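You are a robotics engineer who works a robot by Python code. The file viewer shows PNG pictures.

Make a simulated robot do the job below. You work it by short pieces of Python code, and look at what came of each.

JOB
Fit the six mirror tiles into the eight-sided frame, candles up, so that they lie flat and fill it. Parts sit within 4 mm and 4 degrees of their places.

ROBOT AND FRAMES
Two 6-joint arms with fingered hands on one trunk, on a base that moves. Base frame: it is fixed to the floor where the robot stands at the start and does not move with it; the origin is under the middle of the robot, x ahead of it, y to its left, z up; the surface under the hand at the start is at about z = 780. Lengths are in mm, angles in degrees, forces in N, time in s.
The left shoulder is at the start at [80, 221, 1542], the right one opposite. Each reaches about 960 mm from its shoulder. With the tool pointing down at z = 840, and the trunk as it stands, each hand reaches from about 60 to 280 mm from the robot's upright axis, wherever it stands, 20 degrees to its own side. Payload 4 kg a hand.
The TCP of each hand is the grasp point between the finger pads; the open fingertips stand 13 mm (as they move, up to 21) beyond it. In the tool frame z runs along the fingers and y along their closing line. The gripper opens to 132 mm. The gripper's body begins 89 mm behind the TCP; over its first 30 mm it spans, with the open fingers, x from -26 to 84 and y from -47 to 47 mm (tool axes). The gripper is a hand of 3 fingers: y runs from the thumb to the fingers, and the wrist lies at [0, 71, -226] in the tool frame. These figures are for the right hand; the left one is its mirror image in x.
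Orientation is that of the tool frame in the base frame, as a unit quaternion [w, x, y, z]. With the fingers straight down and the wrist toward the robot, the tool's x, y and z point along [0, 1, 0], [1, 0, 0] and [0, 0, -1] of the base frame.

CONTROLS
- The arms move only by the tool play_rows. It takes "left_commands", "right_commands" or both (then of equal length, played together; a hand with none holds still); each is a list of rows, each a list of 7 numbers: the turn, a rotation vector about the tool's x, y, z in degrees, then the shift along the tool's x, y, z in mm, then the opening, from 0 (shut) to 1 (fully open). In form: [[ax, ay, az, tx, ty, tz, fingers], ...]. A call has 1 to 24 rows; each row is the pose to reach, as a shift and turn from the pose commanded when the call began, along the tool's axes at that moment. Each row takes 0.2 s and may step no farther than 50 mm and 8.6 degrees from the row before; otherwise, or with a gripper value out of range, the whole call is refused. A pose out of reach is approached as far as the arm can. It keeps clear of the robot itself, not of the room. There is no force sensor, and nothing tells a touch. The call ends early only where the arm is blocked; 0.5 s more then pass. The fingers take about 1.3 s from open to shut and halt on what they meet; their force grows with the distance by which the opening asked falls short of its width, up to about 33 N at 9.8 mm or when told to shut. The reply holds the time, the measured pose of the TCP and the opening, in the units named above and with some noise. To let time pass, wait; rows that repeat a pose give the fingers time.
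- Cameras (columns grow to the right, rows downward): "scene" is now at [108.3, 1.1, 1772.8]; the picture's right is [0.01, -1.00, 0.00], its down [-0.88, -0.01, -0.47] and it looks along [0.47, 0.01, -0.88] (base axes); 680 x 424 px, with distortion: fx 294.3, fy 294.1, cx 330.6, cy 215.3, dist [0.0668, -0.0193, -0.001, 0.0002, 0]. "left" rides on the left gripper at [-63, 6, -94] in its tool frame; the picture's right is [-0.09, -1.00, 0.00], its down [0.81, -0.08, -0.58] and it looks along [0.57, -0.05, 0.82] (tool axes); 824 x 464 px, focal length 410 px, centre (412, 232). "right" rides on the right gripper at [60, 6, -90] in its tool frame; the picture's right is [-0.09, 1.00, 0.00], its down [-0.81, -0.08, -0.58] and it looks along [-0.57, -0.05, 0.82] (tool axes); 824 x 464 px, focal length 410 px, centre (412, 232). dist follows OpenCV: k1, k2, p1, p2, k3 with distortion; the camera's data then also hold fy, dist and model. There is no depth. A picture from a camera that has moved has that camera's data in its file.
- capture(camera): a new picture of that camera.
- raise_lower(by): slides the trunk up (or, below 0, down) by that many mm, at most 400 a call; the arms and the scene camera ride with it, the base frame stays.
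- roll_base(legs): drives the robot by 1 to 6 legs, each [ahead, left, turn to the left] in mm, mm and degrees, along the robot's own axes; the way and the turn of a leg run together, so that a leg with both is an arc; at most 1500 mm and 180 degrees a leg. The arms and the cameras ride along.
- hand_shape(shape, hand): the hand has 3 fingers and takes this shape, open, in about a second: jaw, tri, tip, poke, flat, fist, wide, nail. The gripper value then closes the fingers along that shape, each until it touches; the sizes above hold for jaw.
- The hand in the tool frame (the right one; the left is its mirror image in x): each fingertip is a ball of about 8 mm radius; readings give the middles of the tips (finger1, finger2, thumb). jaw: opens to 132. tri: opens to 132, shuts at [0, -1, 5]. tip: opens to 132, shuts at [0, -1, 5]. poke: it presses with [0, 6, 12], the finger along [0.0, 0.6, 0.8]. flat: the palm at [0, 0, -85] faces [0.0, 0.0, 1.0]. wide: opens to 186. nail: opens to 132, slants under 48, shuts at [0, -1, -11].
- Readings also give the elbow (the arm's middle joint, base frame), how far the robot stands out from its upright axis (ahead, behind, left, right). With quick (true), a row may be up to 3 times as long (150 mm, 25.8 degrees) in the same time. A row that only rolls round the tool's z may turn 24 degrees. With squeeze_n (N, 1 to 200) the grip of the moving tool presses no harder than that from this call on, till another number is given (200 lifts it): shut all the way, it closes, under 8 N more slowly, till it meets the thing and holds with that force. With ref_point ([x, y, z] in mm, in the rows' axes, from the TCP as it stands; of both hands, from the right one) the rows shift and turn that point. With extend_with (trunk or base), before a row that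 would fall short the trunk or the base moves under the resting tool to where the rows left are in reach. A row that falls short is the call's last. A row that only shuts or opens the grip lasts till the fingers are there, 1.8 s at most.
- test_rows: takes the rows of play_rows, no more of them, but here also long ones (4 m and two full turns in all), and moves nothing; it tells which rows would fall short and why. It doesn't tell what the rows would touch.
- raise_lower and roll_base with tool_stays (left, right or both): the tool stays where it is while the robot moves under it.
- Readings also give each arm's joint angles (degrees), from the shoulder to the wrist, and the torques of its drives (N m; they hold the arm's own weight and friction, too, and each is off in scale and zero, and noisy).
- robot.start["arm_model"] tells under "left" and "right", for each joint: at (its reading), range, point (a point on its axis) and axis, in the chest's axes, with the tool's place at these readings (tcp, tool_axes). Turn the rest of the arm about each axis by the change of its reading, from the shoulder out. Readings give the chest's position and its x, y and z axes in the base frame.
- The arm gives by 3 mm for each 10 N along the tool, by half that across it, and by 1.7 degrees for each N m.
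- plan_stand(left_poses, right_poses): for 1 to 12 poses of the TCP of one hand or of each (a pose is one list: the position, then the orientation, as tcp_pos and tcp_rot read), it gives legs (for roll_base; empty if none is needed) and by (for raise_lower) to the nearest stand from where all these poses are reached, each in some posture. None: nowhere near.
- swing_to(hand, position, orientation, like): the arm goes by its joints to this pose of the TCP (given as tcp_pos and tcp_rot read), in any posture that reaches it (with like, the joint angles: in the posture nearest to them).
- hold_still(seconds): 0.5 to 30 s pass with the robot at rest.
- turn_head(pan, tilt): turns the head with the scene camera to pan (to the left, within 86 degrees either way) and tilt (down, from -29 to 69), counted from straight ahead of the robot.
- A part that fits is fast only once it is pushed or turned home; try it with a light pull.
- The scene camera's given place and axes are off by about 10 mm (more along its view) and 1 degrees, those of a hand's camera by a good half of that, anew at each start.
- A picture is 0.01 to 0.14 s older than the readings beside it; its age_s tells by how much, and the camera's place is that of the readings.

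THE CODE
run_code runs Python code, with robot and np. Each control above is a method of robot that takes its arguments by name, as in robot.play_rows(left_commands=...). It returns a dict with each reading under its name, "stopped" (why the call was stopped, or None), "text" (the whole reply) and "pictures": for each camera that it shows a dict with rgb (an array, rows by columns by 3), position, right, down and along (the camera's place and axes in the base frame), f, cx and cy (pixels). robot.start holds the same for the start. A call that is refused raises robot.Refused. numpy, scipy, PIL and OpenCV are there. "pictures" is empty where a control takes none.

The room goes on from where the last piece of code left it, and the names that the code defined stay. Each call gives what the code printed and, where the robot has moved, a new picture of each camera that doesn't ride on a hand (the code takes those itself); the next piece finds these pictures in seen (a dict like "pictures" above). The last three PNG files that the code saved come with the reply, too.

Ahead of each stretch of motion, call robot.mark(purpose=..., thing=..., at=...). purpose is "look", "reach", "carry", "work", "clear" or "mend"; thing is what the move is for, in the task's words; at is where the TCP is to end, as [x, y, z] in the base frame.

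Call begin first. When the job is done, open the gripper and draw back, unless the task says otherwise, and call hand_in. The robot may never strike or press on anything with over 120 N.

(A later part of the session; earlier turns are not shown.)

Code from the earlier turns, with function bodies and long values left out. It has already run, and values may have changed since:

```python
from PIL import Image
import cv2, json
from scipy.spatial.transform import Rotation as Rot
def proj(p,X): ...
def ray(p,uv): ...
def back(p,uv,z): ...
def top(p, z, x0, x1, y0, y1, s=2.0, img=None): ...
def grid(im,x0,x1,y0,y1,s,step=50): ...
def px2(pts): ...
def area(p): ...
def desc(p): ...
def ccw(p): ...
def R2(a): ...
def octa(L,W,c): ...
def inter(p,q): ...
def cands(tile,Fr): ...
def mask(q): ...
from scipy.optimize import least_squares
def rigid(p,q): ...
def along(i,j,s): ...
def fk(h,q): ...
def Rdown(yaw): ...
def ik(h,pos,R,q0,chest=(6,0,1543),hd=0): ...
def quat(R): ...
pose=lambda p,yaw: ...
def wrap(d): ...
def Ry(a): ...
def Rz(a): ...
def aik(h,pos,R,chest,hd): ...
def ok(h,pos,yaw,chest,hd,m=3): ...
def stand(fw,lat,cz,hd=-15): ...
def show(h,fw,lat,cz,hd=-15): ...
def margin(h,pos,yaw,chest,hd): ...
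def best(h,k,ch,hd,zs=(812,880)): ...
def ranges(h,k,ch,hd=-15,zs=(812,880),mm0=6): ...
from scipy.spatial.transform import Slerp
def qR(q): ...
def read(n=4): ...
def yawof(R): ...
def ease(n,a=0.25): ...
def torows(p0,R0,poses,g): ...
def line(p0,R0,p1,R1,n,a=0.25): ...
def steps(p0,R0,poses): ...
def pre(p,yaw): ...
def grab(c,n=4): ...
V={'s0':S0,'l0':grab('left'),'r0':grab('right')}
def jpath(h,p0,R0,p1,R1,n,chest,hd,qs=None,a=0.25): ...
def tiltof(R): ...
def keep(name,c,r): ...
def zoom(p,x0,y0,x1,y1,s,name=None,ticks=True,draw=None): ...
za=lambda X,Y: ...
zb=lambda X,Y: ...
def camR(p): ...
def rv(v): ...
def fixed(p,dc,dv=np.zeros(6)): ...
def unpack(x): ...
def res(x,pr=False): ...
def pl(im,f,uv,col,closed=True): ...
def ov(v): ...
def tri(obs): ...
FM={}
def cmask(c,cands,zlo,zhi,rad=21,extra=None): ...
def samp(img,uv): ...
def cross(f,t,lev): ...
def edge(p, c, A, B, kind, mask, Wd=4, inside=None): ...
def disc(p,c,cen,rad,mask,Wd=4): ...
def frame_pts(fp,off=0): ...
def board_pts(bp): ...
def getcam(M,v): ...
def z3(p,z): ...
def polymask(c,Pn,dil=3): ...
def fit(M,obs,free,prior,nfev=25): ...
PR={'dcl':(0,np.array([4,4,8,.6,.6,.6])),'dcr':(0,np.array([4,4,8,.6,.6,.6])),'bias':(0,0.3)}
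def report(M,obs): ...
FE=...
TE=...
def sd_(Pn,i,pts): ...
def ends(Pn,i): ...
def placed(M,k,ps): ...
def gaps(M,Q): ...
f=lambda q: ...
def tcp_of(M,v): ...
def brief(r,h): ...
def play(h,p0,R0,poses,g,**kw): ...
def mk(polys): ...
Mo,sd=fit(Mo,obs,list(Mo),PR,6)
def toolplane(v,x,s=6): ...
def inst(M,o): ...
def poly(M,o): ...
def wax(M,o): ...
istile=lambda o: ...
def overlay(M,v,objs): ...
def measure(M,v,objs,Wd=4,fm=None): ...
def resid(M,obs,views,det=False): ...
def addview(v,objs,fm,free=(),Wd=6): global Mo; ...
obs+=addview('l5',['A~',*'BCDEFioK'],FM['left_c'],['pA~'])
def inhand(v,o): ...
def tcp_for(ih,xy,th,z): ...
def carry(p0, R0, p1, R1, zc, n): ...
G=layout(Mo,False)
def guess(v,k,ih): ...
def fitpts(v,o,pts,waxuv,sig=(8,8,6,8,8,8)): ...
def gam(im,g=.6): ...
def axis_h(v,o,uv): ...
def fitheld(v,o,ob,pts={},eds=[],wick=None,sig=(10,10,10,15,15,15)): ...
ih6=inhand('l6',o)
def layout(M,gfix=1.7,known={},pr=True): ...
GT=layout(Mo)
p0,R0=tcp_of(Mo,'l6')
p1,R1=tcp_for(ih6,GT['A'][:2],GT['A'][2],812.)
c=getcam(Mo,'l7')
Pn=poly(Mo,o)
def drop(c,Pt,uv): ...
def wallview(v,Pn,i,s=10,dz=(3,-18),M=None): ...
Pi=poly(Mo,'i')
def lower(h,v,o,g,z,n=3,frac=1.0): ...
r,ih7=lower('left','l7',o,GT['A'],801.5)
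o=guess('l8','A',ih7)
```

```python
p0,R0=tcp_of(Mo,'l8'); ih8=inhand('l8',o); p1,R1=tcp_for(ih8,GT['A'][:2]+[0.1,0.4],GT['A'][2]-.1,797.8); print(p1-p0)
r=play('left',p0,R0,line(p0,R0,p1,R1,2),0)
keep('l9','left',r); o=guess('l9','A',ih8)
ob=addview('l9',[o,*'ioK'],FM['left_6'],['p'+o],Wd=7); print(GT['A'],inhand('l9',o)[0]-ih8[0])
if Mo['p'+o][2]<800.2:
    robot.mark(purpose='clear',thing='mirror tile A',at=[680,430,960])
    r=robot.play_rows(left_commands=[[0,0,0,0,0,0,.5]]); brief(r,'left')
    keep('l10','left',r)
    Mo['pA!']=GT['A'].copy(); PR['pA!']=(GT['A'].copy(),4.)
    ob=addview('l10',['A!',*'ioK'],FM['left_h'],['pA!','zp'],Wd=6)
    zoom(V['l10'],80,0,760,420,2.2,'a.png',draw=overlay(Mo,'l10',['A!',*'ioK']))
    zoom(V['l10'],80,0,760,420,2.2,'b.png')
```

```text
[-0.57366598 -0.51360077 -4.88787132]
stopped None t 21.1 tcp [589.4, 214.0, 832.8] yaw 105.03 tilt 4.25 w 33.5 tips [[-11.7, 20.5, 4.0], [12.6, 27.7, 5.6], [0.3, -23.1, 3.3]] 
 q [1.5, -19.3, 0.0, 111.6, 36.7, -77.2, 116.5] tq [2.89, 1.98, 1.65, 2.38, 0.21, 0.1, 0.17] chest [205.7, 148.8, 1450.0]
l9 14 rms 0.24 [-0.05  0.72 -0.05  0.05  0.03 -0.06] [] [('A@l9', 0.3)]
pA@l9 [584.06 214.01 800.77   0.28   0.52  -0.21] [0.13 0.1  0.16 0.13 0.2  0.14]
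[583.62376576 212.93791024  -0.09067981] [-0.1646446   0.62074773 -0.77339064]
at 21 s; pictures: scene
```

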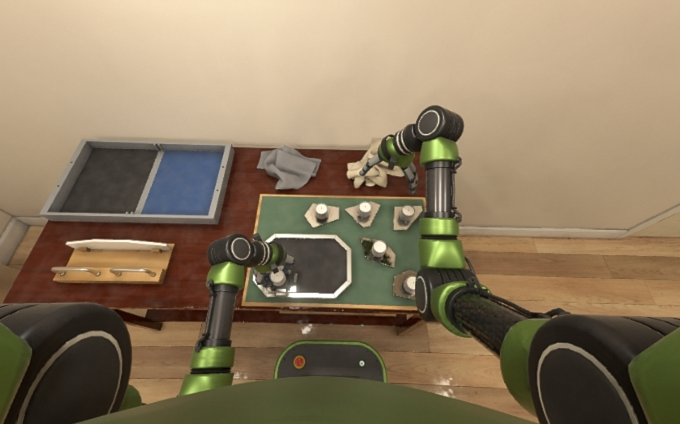

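```python
robot.mark(purpose='clear',thing='mirror tile A',at=[680,430,960])
r=robot.play_rows(left_commands=[[0,0,0,0,0,0,.5]]); brief(r,'left')
keep('l10','left',r)
Mo['pA!']=GT['A'].copy(); PR['pA!']=(GT['A'].copy(),4.); PR['zp']=(800.,2.)
ob=addview('l10',['A!',*'ioK'],FM['left_h'],['pA!','zp'],Wd=6)
zoom(V['l10'],80,0,760,420,2.2,'a.png',draw=overlay(Mo,'l10',['A!',*'ioK']))
zoom(V['l10'],180,0,560,330,3.5,'b.png')
```

```text
stopped None t 22.4 tcp [588.8, 213.9, 830.5] yaw 105.15 tilt 3.90 w 65.7 tips [[-11.8, 40.6, 4.7], [12.0, 41.0, 5.2], [0.3, -41.7, 3.6]] 
 q [1.5, -19.6, 0.0, 111.4, 36.7, -76.5, 116.0] tq [2.74, 2.45, 1.76, 4.3, 0.36, 0.13, 0.2] chest [207.8, 149.5, 1450.7]
l10 15 rms 0.70 [ 1.32  1.61 -0.7  -0.06 -0.16  0.03] [('i5', [-2.3, -2.6])] [('A!', 0.7)]
pA! [583.74 214.16  -0.04] [0.14 0.09 0.14]
zp [800.56] [0.16]
at 22 s; pictures: scene, a.png, b.png
```

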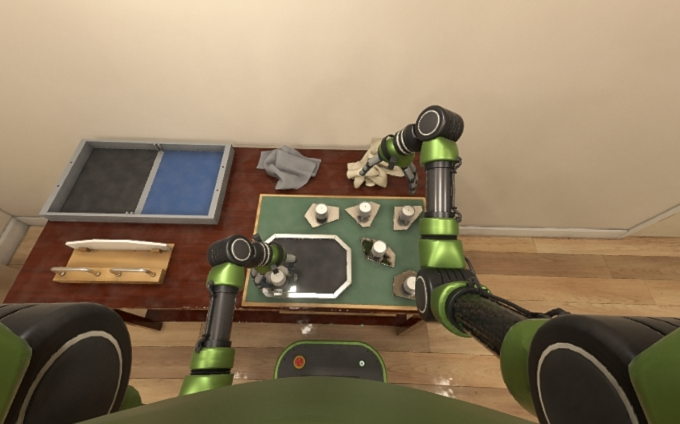

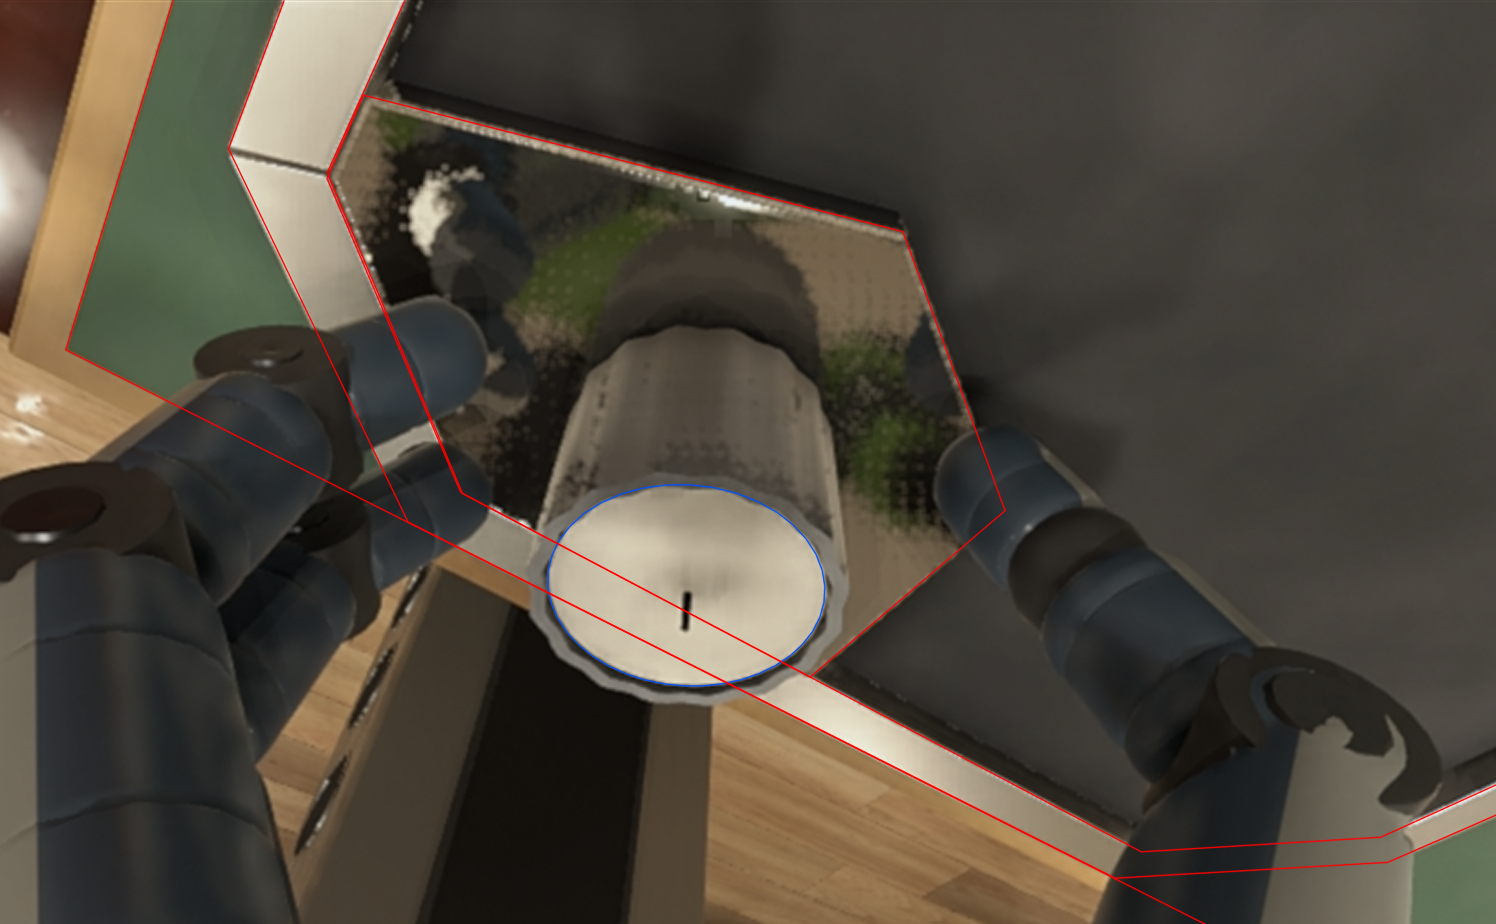

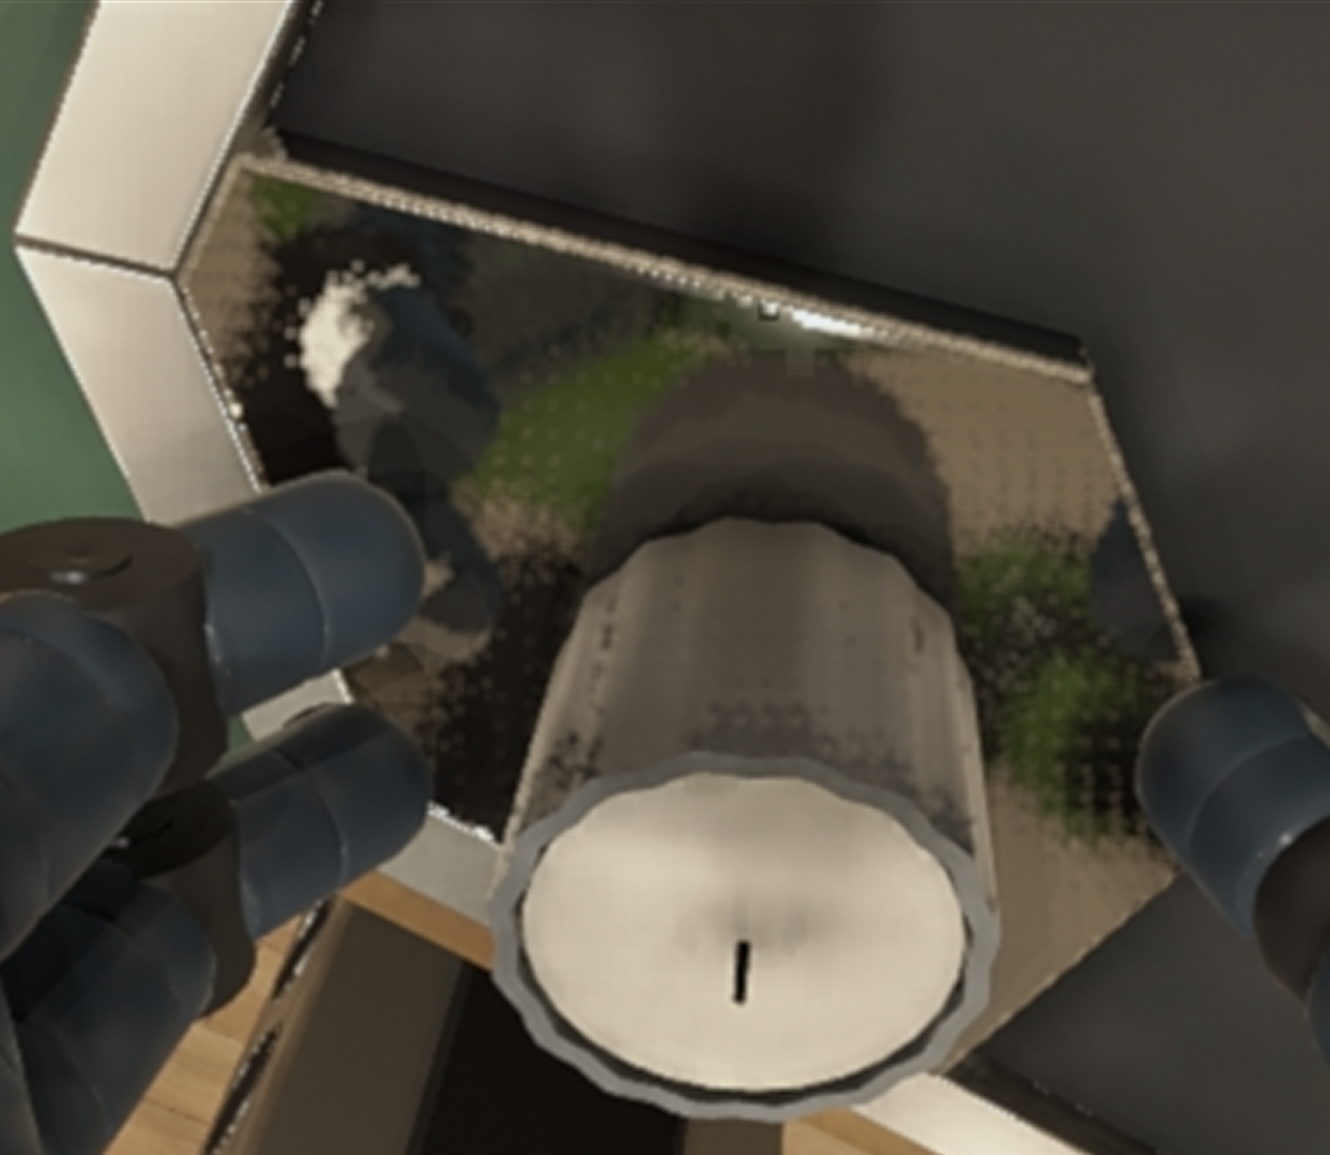

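```python
obs+=[x for x in ob if not(x[2]=='i' and x[3]==5)]
ch=np.array([208.,149.3,1450.]); HD=-14.9
def fclear(xy,yaw,others,w=52):
    e=w/2+8; pts=[(sx*12,e+d,8.5+d*.15) for sx in(-1,1) for d in (0,5,9)]+[(0,-e-d,8.5+d*.15) for d in (0,5,9)]
    R=Rdown(yaw)[:2,:2]; return min([np.linalg.norm(xy+R@[x,y]-o)-21-r_ for x,y,r_ in pts for o in others]+[99])
done=['A']
for k in 'EBCFD':
    out=[]
    for y in range(180,290,10):
        m=min(margin('right',(*p,z),yy,ch,HD)[0] for p,yy,zs in ((Mo['c'+k],y,(826,885)),(GT[k][:2],y+GT[k][2],(830,885))) for z in zs)
        q=margin('right',(*Mo['c'+k],850),y,ch,HD)[1]; q2=margin('right',(*GT[k][:2],850),y+GT[k][2],ch,HD)[1]
        if m>2 and q[5]>0 and q2[5]>0: out.append((y,round(m),round(fclear(GT[k][:2],y+GT[k][2],[GT[d][:2] for d in done]))))
    print(k,out); done.append(k)
```

```text
E [(190, 10, 55), (200, 20, 47), (210, 15, 40), (220, 10, 33), (230, 6, 26)]
B [(200, 2, 18), (210, 13, 21), (220, 7, 19), (230, 2, 20)]
C [(230, 6, 39), (240, 18, 32), (250, 26, 24), (260, 21, 18), (270, 15, 12), (280, 10, 8)]
F [(210, 4, 30), (220, 17, 35), (230, 21, 34), (240, 14, 32), (250, 8, 32)]
D [(180, 15, 8), (190, 27, 13), (200, 33, 20), (210, 33, 22), (220, 27, 15), (230, 20, 10), (240, 14, 7), (250, 8, 6), (260, 2, 8)]
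at 22 s; pictures: none, as the robot has not moved
```

```python
YW=dict(E=203,B=212,C=248,F=230,D=208)
pl0,Rl0=tcp_of(Mo,'l10'); pr0,Rr0=tcp_of(Mo,'r3'); n=13
sm=lambda u:(lambda x:x*x*(3-2*x))(np.clip(u,0,1))
pk=np.array([700,440,950.]); sl=Slerp([0,1],Rot.from_matrix([Rl0,Rdown(115)]))
L=[(np.r_[pl0[:2]+(pk-pl0)[:2]*sm((i-3)/(n-3)),pl0[2]+(pk-pl0)[2]*sm(i/7)],sl(sm((i-3)/(n-3))).as_matrix()) for i in range(1,n+1)]
Rr=line(pr0,Rr0,np.r_[Mo['cE'],872],Rdown(YW['E']),n,.4)
lc,rc=torows(pl0,Rl0,L,.5),torows(pr0,Rr0,Rr,np.r_[[1]*5,np.linspace(.93,.5,6),.5,.5])
print(steps(pl0,Rl0,L),[p.round().tolist() for p,R in L[:6]])
t=robot.test_rows(left_commands=lc,right_commands=rc); print(t['text'])
if 'every row is in reach' in t['text']:
    robot.mark(purpose='reach',thing='mirror tile E (by its candle)',at=[*map(float,Mo['cE']),824])
    r=robot.play_rows(left_commands=lc,right_commands=rc); brief(r,'left'); brief(r,'right')
    keep('r4','right',r)
    zoom(V['r4'],0,0,824,464,1.8,'a.png',draw=overlay(Mo,'r4',['A!',*'BCDEFioK']))
```

```text
(np.float64(36.986567776538756), np.float64(1.5469370648104441)) [[590.0, 215.0, 837.0], [590.0, 215.0, 854.0], [590.0, 215.0, 878.0], [593.0, 222.0, 903.0], [602.0, 239.0, 926.0], [614.0, 264.0, 943.0]]
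every row is in reach
left fingertips at the last pose, as now bent (base frame): [[694.0, 480.0, 945.0], [672.0, 470.0, 945.0], [718.0, 399.0, 946.0]]
right fingertips at the last pose, as now bent (base frame): [[537.0, -146.0, 867.0], [528.0, -124.0, 867.0], [669.0, -77.0, 868.0]]
stopped None t 25.5 tcp [701.8, 438.1, 952.3] yaw 114.96 tilt 0.23 w 65.8 tips [[-11.8, 40.6, 4.7], [12.0, 41.0, 5.2], [0.3, -41.7, 3.6]] 
 q [40.6, 0.2, 0.0, 113.5, 42.6, -108.4, 105.3] tq [2.96, 8.66, 2.11, 3.87, 0.29, 0.16, 0.15] chest [206.1, 149.4, 1448.8]
stopped None t 25.5 tcp [600.7, -107.1, 872.6] yaw -157.00 tilt 0.11 w 66.4 tips [[11.8, 41.4, 5.2], [-12.1, 40.7, 5.0], [0.0, -42.1, 3.5]] 
 q [-5.7, -10.5, 0.0, 110.9, 22.0, -66.6, 145.0] tq [-3.53, 6.35, -1.1, 6.46, -0.25, -0.06, 0.21] chest [206.1, 149.4, 1448.8]
at 25 s; pictures: scene, a.png
```

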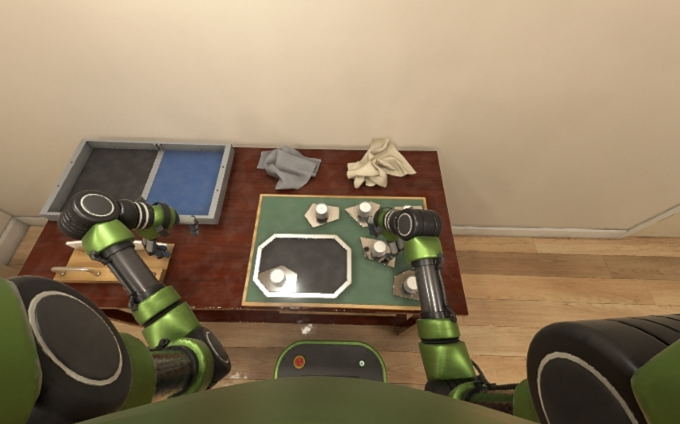

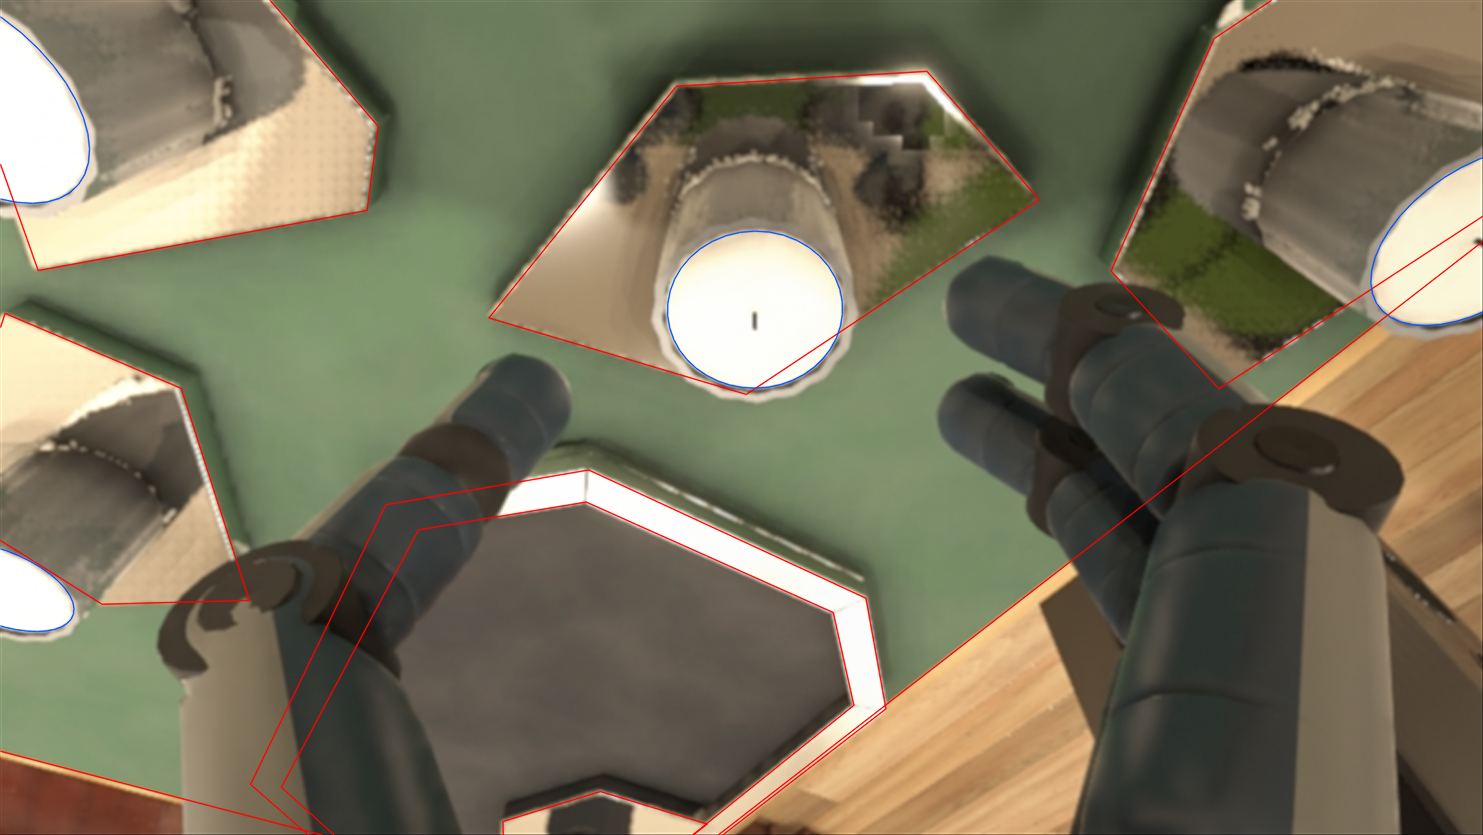

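```python
FM['right_h']=mk([[(95,464),(82,350),(105,310),(165,292),(225,235),(268,192),(305,193),(323,225),(290,280),(228,355),(275,464)],[(595,464),(615,360),(565,290),(515,245),(518,150),(550,136),(600,152),(660,158),(690,215),(785,250),(785,464)]])
ob=addview('r4',['A!',*'BCDEFioK'],FM['right_h']); obs+=ob
def refit(n=5):
    global Mo
    vv={o[1] for o in obs}; oo={o[2] for o in obs}
    free=[k for k in Mo if not(k[0]=='v' and k[1:] not in vv) and not(k[0]=='p' and k[1:] not in oo)]
    Mo,sd=fit(Mo,obs,free,PR,n)
    for k in ['dcl','dcr','z','zp','fp','bias']+[k for k in free if k[0]=='p' and '!' in k]: print(k,Mo[k].round(2),sd[k].round(2))
refit()
def grasp(v,k,z=822.,sq=24):
    p0,R0=tcp_of(Mo,v); tgt=np.r_[Mo['c'+k],z]; print('in',(tgt-p0).round(1))
    ps=line(p0,R0,tgt,Rdown(YW[k]),5,0.35)
    return play('right',p0,R0,ps+[ps[-1]],[.5]*5+[0],squeeze_n=sq)
r=grasp('r4','E')
keep('r5','right',r)
zoom(V['r5'],0,0,824,464,1.8,'a.png',draw=overlay(Mo,'r5',['A!',*'BCDEFioK']))
```

```text
r4 28 rms 0.31 [-0.29  0.41 -0.64  0.05  0.02  0.01] [('E1', [-0.9, -0.2])] [('B', 0.6), ('C', 1.0), ('E', 0.4), ('F', 0.8)]
dcl [  3.72  -1.54 -10.59   0.18   0.24  -0.57] [0.51 1.01 1.16 0.05 0.06 0.07]
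dcr [ -0.88  -3.36 -16.31  -0.43  -0.42   0.32] [0.38 0.93 1.24 0.05 0.07 0.08]
z [795.27 799.66 834.92 785.85] [1.41 1.4  1.41 1.41]
zp [801.44] [1.4]
fp [ 614.17  133.31 -105.32  271.81  178.17   40.59   12.24] [0.41 0.35 0.08 0.32 0.23 0.08 0.08]
bias [0.51 0.59 0.36 0.74 0.78 0.64] [0.06 0.05 0.09 0.06 0.04 0.1 ]
pA! [583.65 213.86  -0.01] [0.52 0.42 0.15]
in [ -0.8  -0.7 -49.9]
stopped None t 28.9 tcp [600.2, -106.2, 822.9] yaw -157.41 tilt 0.11 w 34.4 tips [[12.8, 24.8, 4.8], [-11.7, 24.9, 4.9], [0.2, -25.1, 3.1]] 
 q [-5.9, -10.6, 0.0, 102.6, 23.2, -58.7, 142.1] tq [-3.18, 6.29, -0.95, 6.87, -0.1, -0.04, 0.16] chest [206.2, 149.3, 1448.8]
at 29 s; pictures: scene, a.png
```

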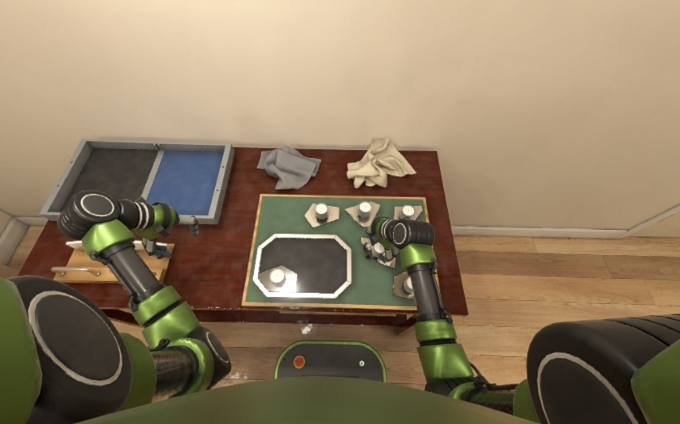

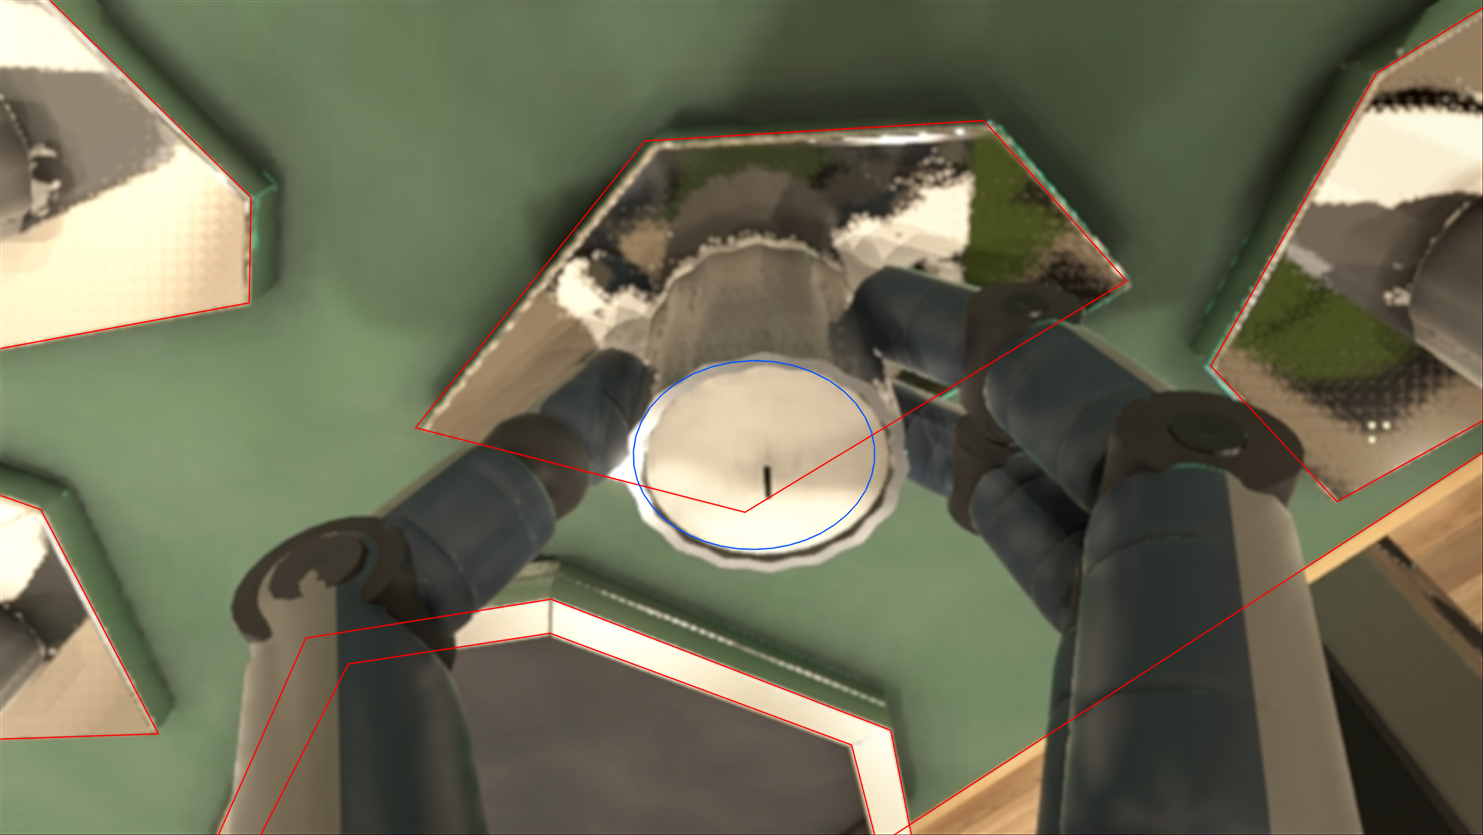

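```python
FM['right_c']=mk([[(125,464),(132,360),(122,325),(160,285),(215,278),(275,228),(335,188),(365,198),(358,250),(310,305),(262,360),(280,464)],[(570,464),(582,355),(530,290),(490,250),(465,165),(490,142),(560,152),(605,160),(655,213),(728,235),(755,464)]])
def after_grasp(v,k,others):
    o=k+'@'+v; Mo['p'+o]=np.r_[Mo['c'+k],Mo['z'][0],0,0,0]; PR['p'+o]=(Mo['p'+o].copy(),np.array([3,3,1,2,2,3.]))
    ob=addview(v,[o,*others,*'ioK'],FM['right_c'],['p'+o],Wd=9); ih=inhand(v,o); print('in hand',ih[0].round(1)); return o,ob,ih
o,ob,ihE=after_grasp('r5','E',['A!',*'BCDF']); obs+=[x for x in ob if x[2]!=o]
def flat_ih(v,o):
    p,R=tcp_of(Mo,v); q=Mo['p'+o]; return R.T@(q[:3]-p),R.T@Rz(q[5])
known={'A':Mo['pA!'].copy()}
GT=layout(Mo,1.7,known)
def tohover(v,o,k,n,zc=890.,zt=819.):
    p0,R0=tcp_of(Mo,v); ihf=flat_ih(v,o); p1,R1=tcp_for(ihf,GT[k][:2],GT[k][2],zt); print('to',p1.round(1),yawof(R1).round(1))
    robot.mark(purpose='carry',thing='mirror tile '+k,at=[float(p1[0]),float(p1[1]),float(p1[2]-18)])
    return play('right',p0,R0,carry(p0,R0,p1,R1,zc,n),0),inhand(v,o)
r,ihE=tohover('r5',o,'E',22)
keep('r6','right',r); o=guess('r6','E',ihE)
zoom(V['r6'],0,0,824,464,1.8,'a.png',draw=overlay(Mo,'r6',[o,'A!',*'BCDFioK']))
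```

```text
r5 24 rms 0.35 [-0.14 -0.47  0.04  0.04 -0.04 -0.01] [('F0', [-0.1, 1.4])] [('E@r5', 0.5)]
pE@r5 [ 599.01 -106.98  795.4    -0.55   -1.15   -0.27] [0.07 0.07 0.12 0.15 0.15 0.09]
in hand [ 0.9  1.6 25.9]
[('A4', [1.7, 1.7]), ('A5', [0.8, 0.7]), ('A0', [0.5, 0.4]), ('E0', [1.4, 1.7]), ('E1', [1.7, 1.5]), ('E2', [1.6, 1.5]), ('B2', [1.6, 1.9]), ('C0', [1.6, 1.7]), ('C1', [1.7, 1.7]), ('D1', [1.7, 1.6]), ('D2', [1.4, 1.6]), ('D3', [1.6, 1.8]), ('F4', [2.0, 2.2]), ('F5', [1.4, 1.4])]
[('AE', [1.6, 2.0]), ('AB', [2.2, 2.3]), ('AF', [3.4, 2.9]), ('EB', [1.7, 1.9]), ('BC', [1.7, 1.8]), ('BF', [2.5, 2.0]), ('CD', [1.8, 1.8]), ('CF', [3.0, 2.8]), ('DF', [2.4, 0.9])]
{'B': [647.5, 145.9, 89.9], 'C': [649.9, 66.2, -19.9], 'D': [578.3, 35.2, 40.0], 'E': [670.5, 217.5, 99.8], 'F': [553.8, 111.1, 9.3], 'A': [583.7, 213.9, -0.0]}
to [668.9 218.4 844.9] -57.3
stopped None t 33.9 tcp [667.0, 216.8, 845.2] yaw -57.48 tilt 0.51 w 34.6 tips [[12.8, 24.8, 4.8], [-11.7, 24.9, 4.9], [0.2, -25.1, 3.1]] 
 q [-41.7, 25.2, 0.0, 62.0, 39.4, -91.4, 83.6] tq [-3.14, 18.08, -1.02, 6.38, 0.19, -0.44, 0.15] chest [208.3, 150.9, 1450.3]
at 34 s; pictures: scene, a.png
```

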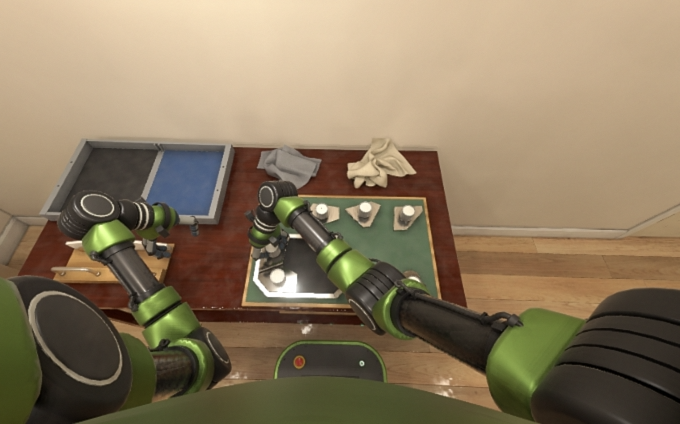

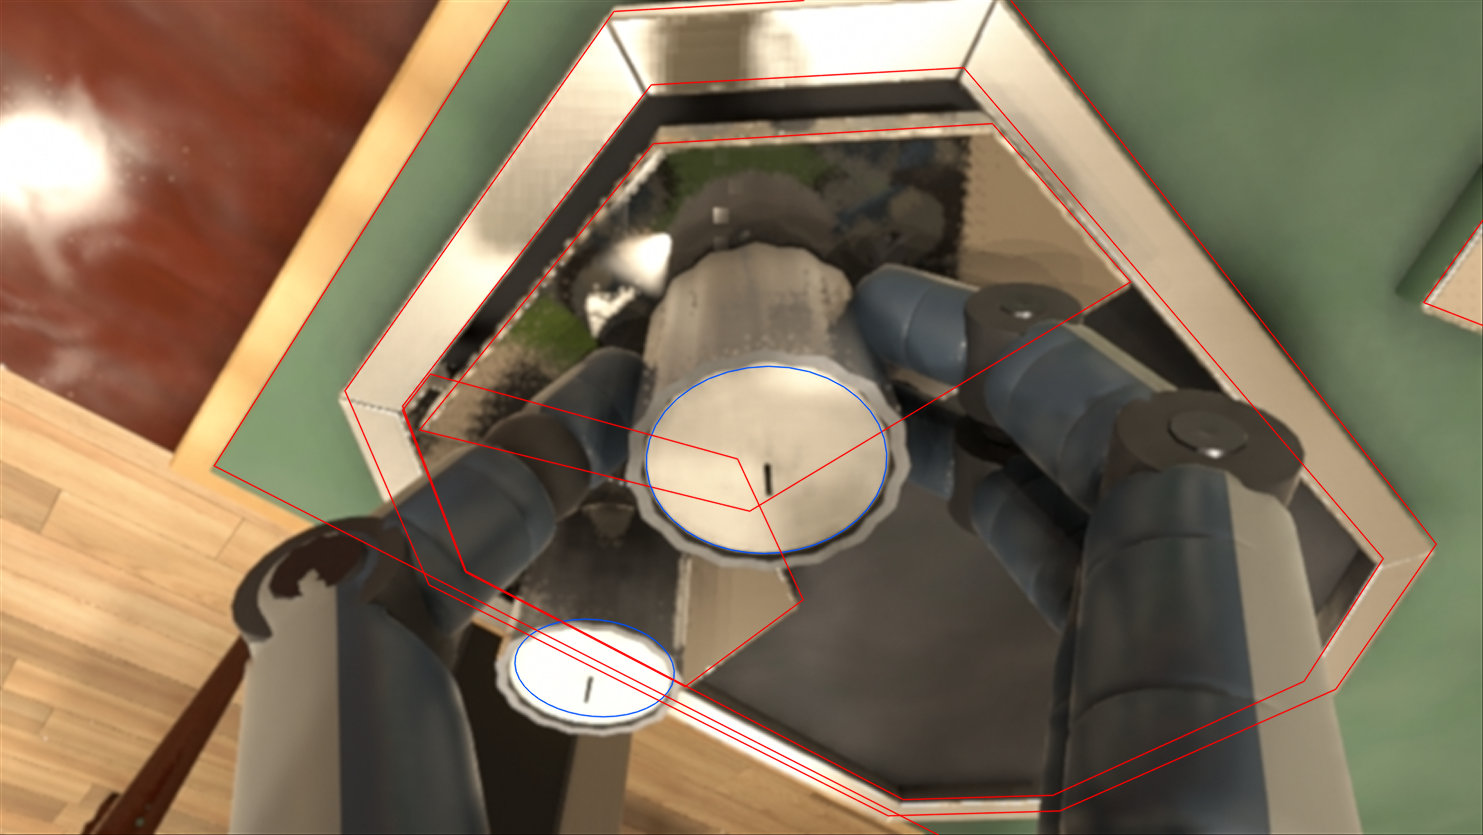

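```python
def wick(v,o):
    c=getcam(Mo,v); u=proj(c,wax(Mo,o)); x0,y0=int(u[0])-22,int(u[1])-14
    g=V[v]['rgb'][y0:y0+55,x0:x0+45].mean(2); w=np.clip(np.median(g)*.8-g,0,None)
    yy,xx=np.mgrid[:55,:45]; return np.array([(w*xx).sum(),(w*yy).sum()])/w.sum()+[x0,y0]
def locate(v,k,ih,others,fm='right_c',Wd=8):
    # camera pose from the frame and the lying tiles; the held tile keeps its pose in the hand
    global Mo
    Mo['v'+v]=np.zeros(6); PR['v'+v]=(0,np.array([1,1,1,.15,.15,.15]))
    for w in (Wd,4,4):
        o=guess(v,k,ih); ob=[x for x in measure(Mo,v,[o,*others,*'ioK'],w,FM[fm]) if x[2]!=o]
        Mo,sd=fit(Mo,ob,['v'+v],PR)
    o=guess(v,k,ih); report(Mo,ob); print('sd',sd['v'+v].round(2),'tile',Mo['p'+o].round(2),'goal',GT[k].round(2)); return o,ob
o,ob=locate('r6','E',ihE,['A!',*'BCDF'])
print(wick('r5','E@r5'),wick('r6',o),[(x[2],x[3]) for x in ob if x[0]=='e'])
zoom(V['r6'],80,0,824,464,2,'a.png',draw=overlay(Mo,'r6',[o,'A!',*'BCDFioK']))
```

```text
r6 22 rms 0.48 [ 1.54 -0.64 -1.06  0.06 -0.03  0.01] [('A!2', [0.5, 1.2]), ('i5', [-0.4, -1.0]), ('o0', [-1.4, -0.9]), ('o4', [-1.1, -0.3])] [('A!', 0.9)]
sd [0.13 0.12 0.09 0.03 0.03 0.03] tile [669.8  214.32 818.4    1.07  -0.54  99.77] goal [670.54 217.48  99.76]
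[426.39247125 265.84773409] [426.64377127 266.04675248] [('A!', 2), ('A!', 3), ('B', 3), ('B', 4), ('i', 0), ('i', 1), ('i', 3), ('i', 4), ('i', 5), ('i', 6), ('i', 7), ('o', 0), ('o', 1), ('o', 3), ('o', 4), ('o', 5), ('o', 6), ('K', 2), ('K', 3), ('K', 3), ('K', 3), ('K', 3)]
at 34 s; pictures: a.png
```

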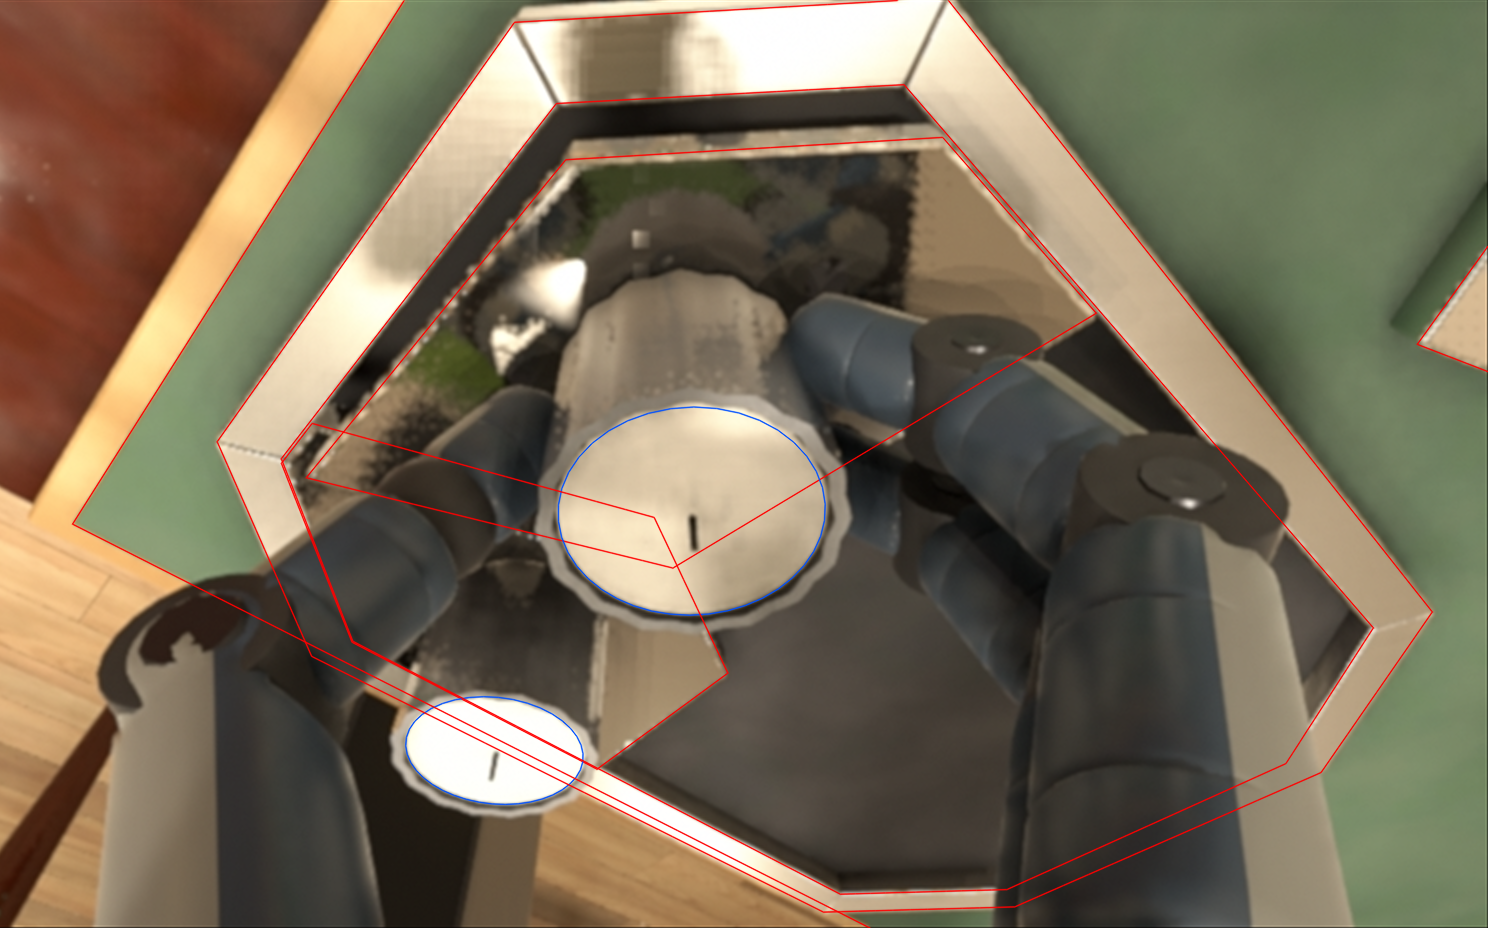

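```python
obs+=[x for x in ob if not(x[2]=='o' and x[3]==0)]
r,_=lower('right','r6',o,GT['E'],813.)
keep('r7','right',r); o,ob=locate('r7','E',ihE,['A!',*'BCDF']); print(wick('r7',o))
def clear(o,known):
    k=o[0]; Q={kk:placed(Mo,kk,known.get(kk,GT[kk])) for kk in GT}; Q[k]=poly(Mo,o)[:,:2]; gf,gt=gaps(Mo,Q)
    print('gaps',[(kk+str(i),g.round(1).tolist()) for (kk,i,j),g in zip(FE,gf) if kk==k],[(a+b+('' if a in known or b in known else '?'),g.round(1).tolist()) for (a,i,b,j),g in zip(TE,gt) if k in (a,b)])
clear(o,known)
zoom(V['r7'],80,0,824,464,2,'a.png',draw=overlay(Mo,'r7',[o,'A!',*'BCDFioK']))
```

```text
move [ 1.   3.6 -5.4]
stopped None t 35.0 tcp [668.0, 221.6, 839.8] yaw -57.47 tilt 1.38 w 34.6 tips [[12.8, 24.8, 4.8], [-11.7, 24.9, 4.9], [0.2, -25.1, 3.1]] 
 q [-42.5, 26.7, 0.0, 58.9, 38.6, -90.3, 83.8] tq [-3.25, 17.69, -1.05, 6.71, 0.14, -0.48, 0.16] chest [208.3, 150.9, 1450.3]
r7 21 rms 0.50 [ 0.73 -0.69  1.07  0.05 -0.05 -0.07] [('A!2', [0.3, 0.9]), ('i5', [-0.4, -0.9]), ('o0', [-1.9, -1.2])] [('A!', 1.1)]
sd [0.12 0.12 0.1  0.02 0.03 0.03] tile [670.84 218.96 813.39  -0.04  -0.13  99.74] goal [670.54 217.48  99.76]
[426.63078279 266.18844167]
gaps [('E0', [-0.1, 0.2]), ('E1', [0.7, 0.6]), ('E2', [1.7, 1.6])] [('AE', [2.1, 2.5]), ('EB?', [3.1, 3.4])]
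at 35 s; pictures: scene, a.png
```

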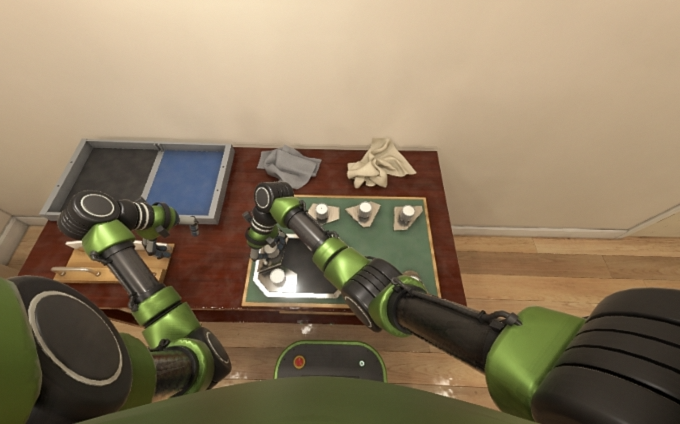

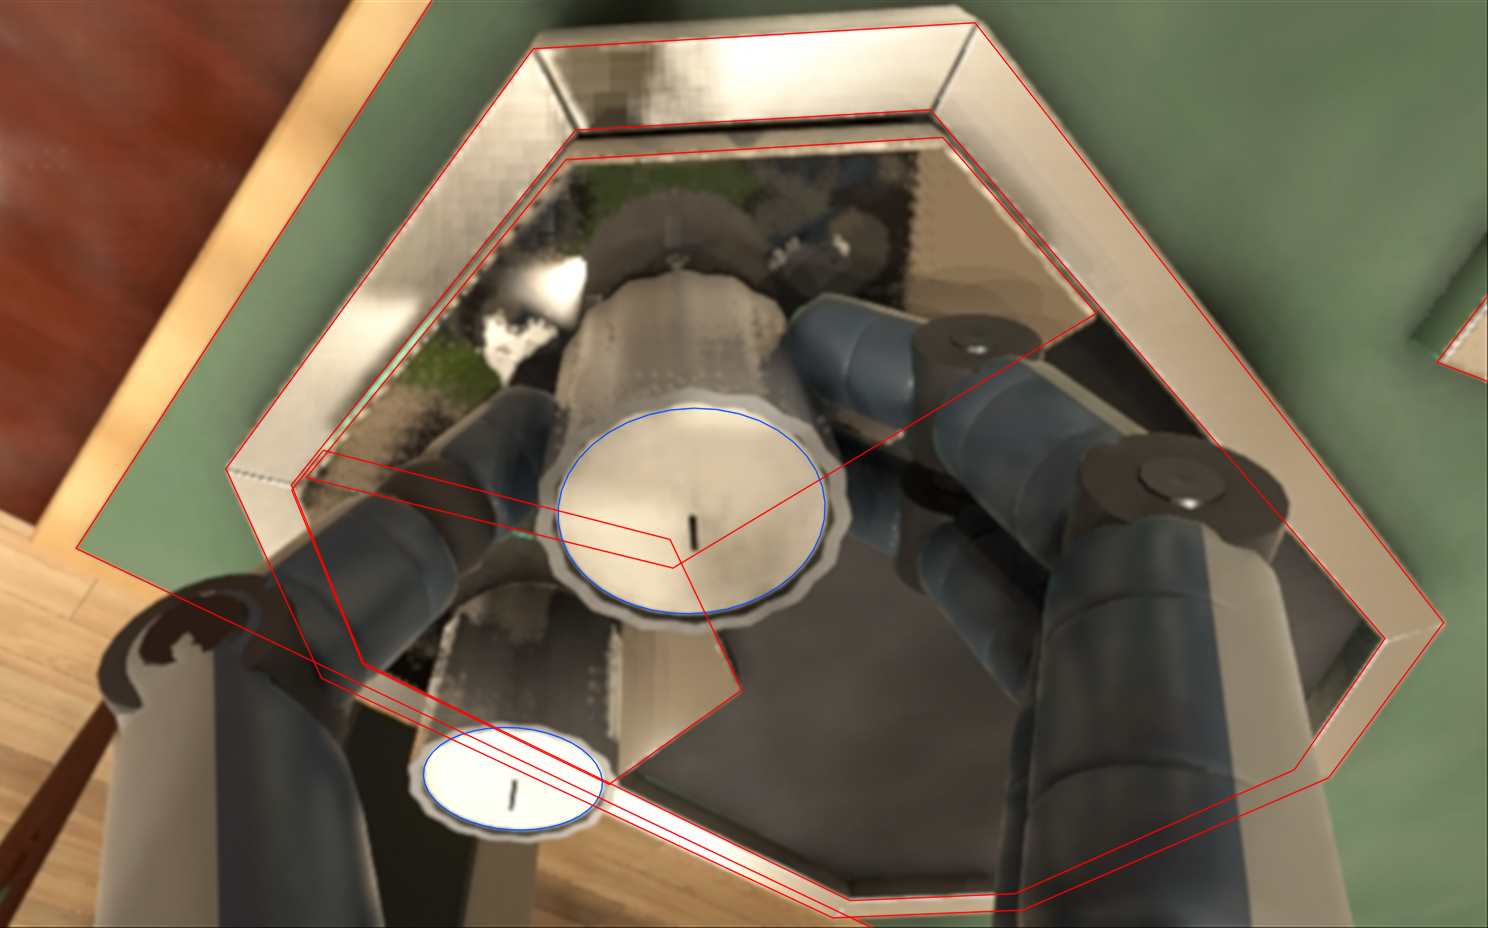

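```python
r,_=lower('right','r7',o,GT['E']+[0,-.3,0],804.,4)
keep('r8','right',r); o,ob=locate('r8','E',ihE,['A!',*'BCDF']); print(wick('r8',o)); clear(o,known)
zoom(V['r8'],80,0,824,464,2,'a.png',draw=overlay(Mo,'r8',[o,'A!',*'BCDFioK']))
zoom(V['r8'],200,30,660,280,3,'b.png')
```

```text
move [-0.2 -1.8 -9.4]
stopped None t 36.2 tcp [668.0, 220.1, 831.3] yaw -57.47 tilt 1.38 w 34.6 tips [[12.8, 24.8, 4.8], [-11.7, 24.9, 4.9], [0.2, -25.1, 3.1]] 
 q [-42.4, 26.9, 0.0, 57.1, 38.6, -89.1, 82.7] tq [-3.45, 17.77, -1.06, 6.48, 0.16, -0.5, 0.15] chest [208.3, 151.0, 1450.3]
r8 18 rms 0.46 [ 0.79 -1.35  0.19 -0.01  0.15  0.03] [('o0', [-1.8, -1.4])] [('A!', 1.3)]
sd [0.12 0.13 0.15 0.03 0.04 0.03] tile [670.5  217.56 804.14  -0.07  -0.    99.81] goal [670.54 217.48  99.76]
[426.67158712 266.27747457]
gaps [('E0', [1.4, 1.6]), ('E1', [1.7, 1.5]), ('E2', [1.7, 1.5])] [('AE', [1.5, 2.0]), ('EB?', [1.8, 1.9])]
at 36 s; pictures: scene, a.png, b.png
```

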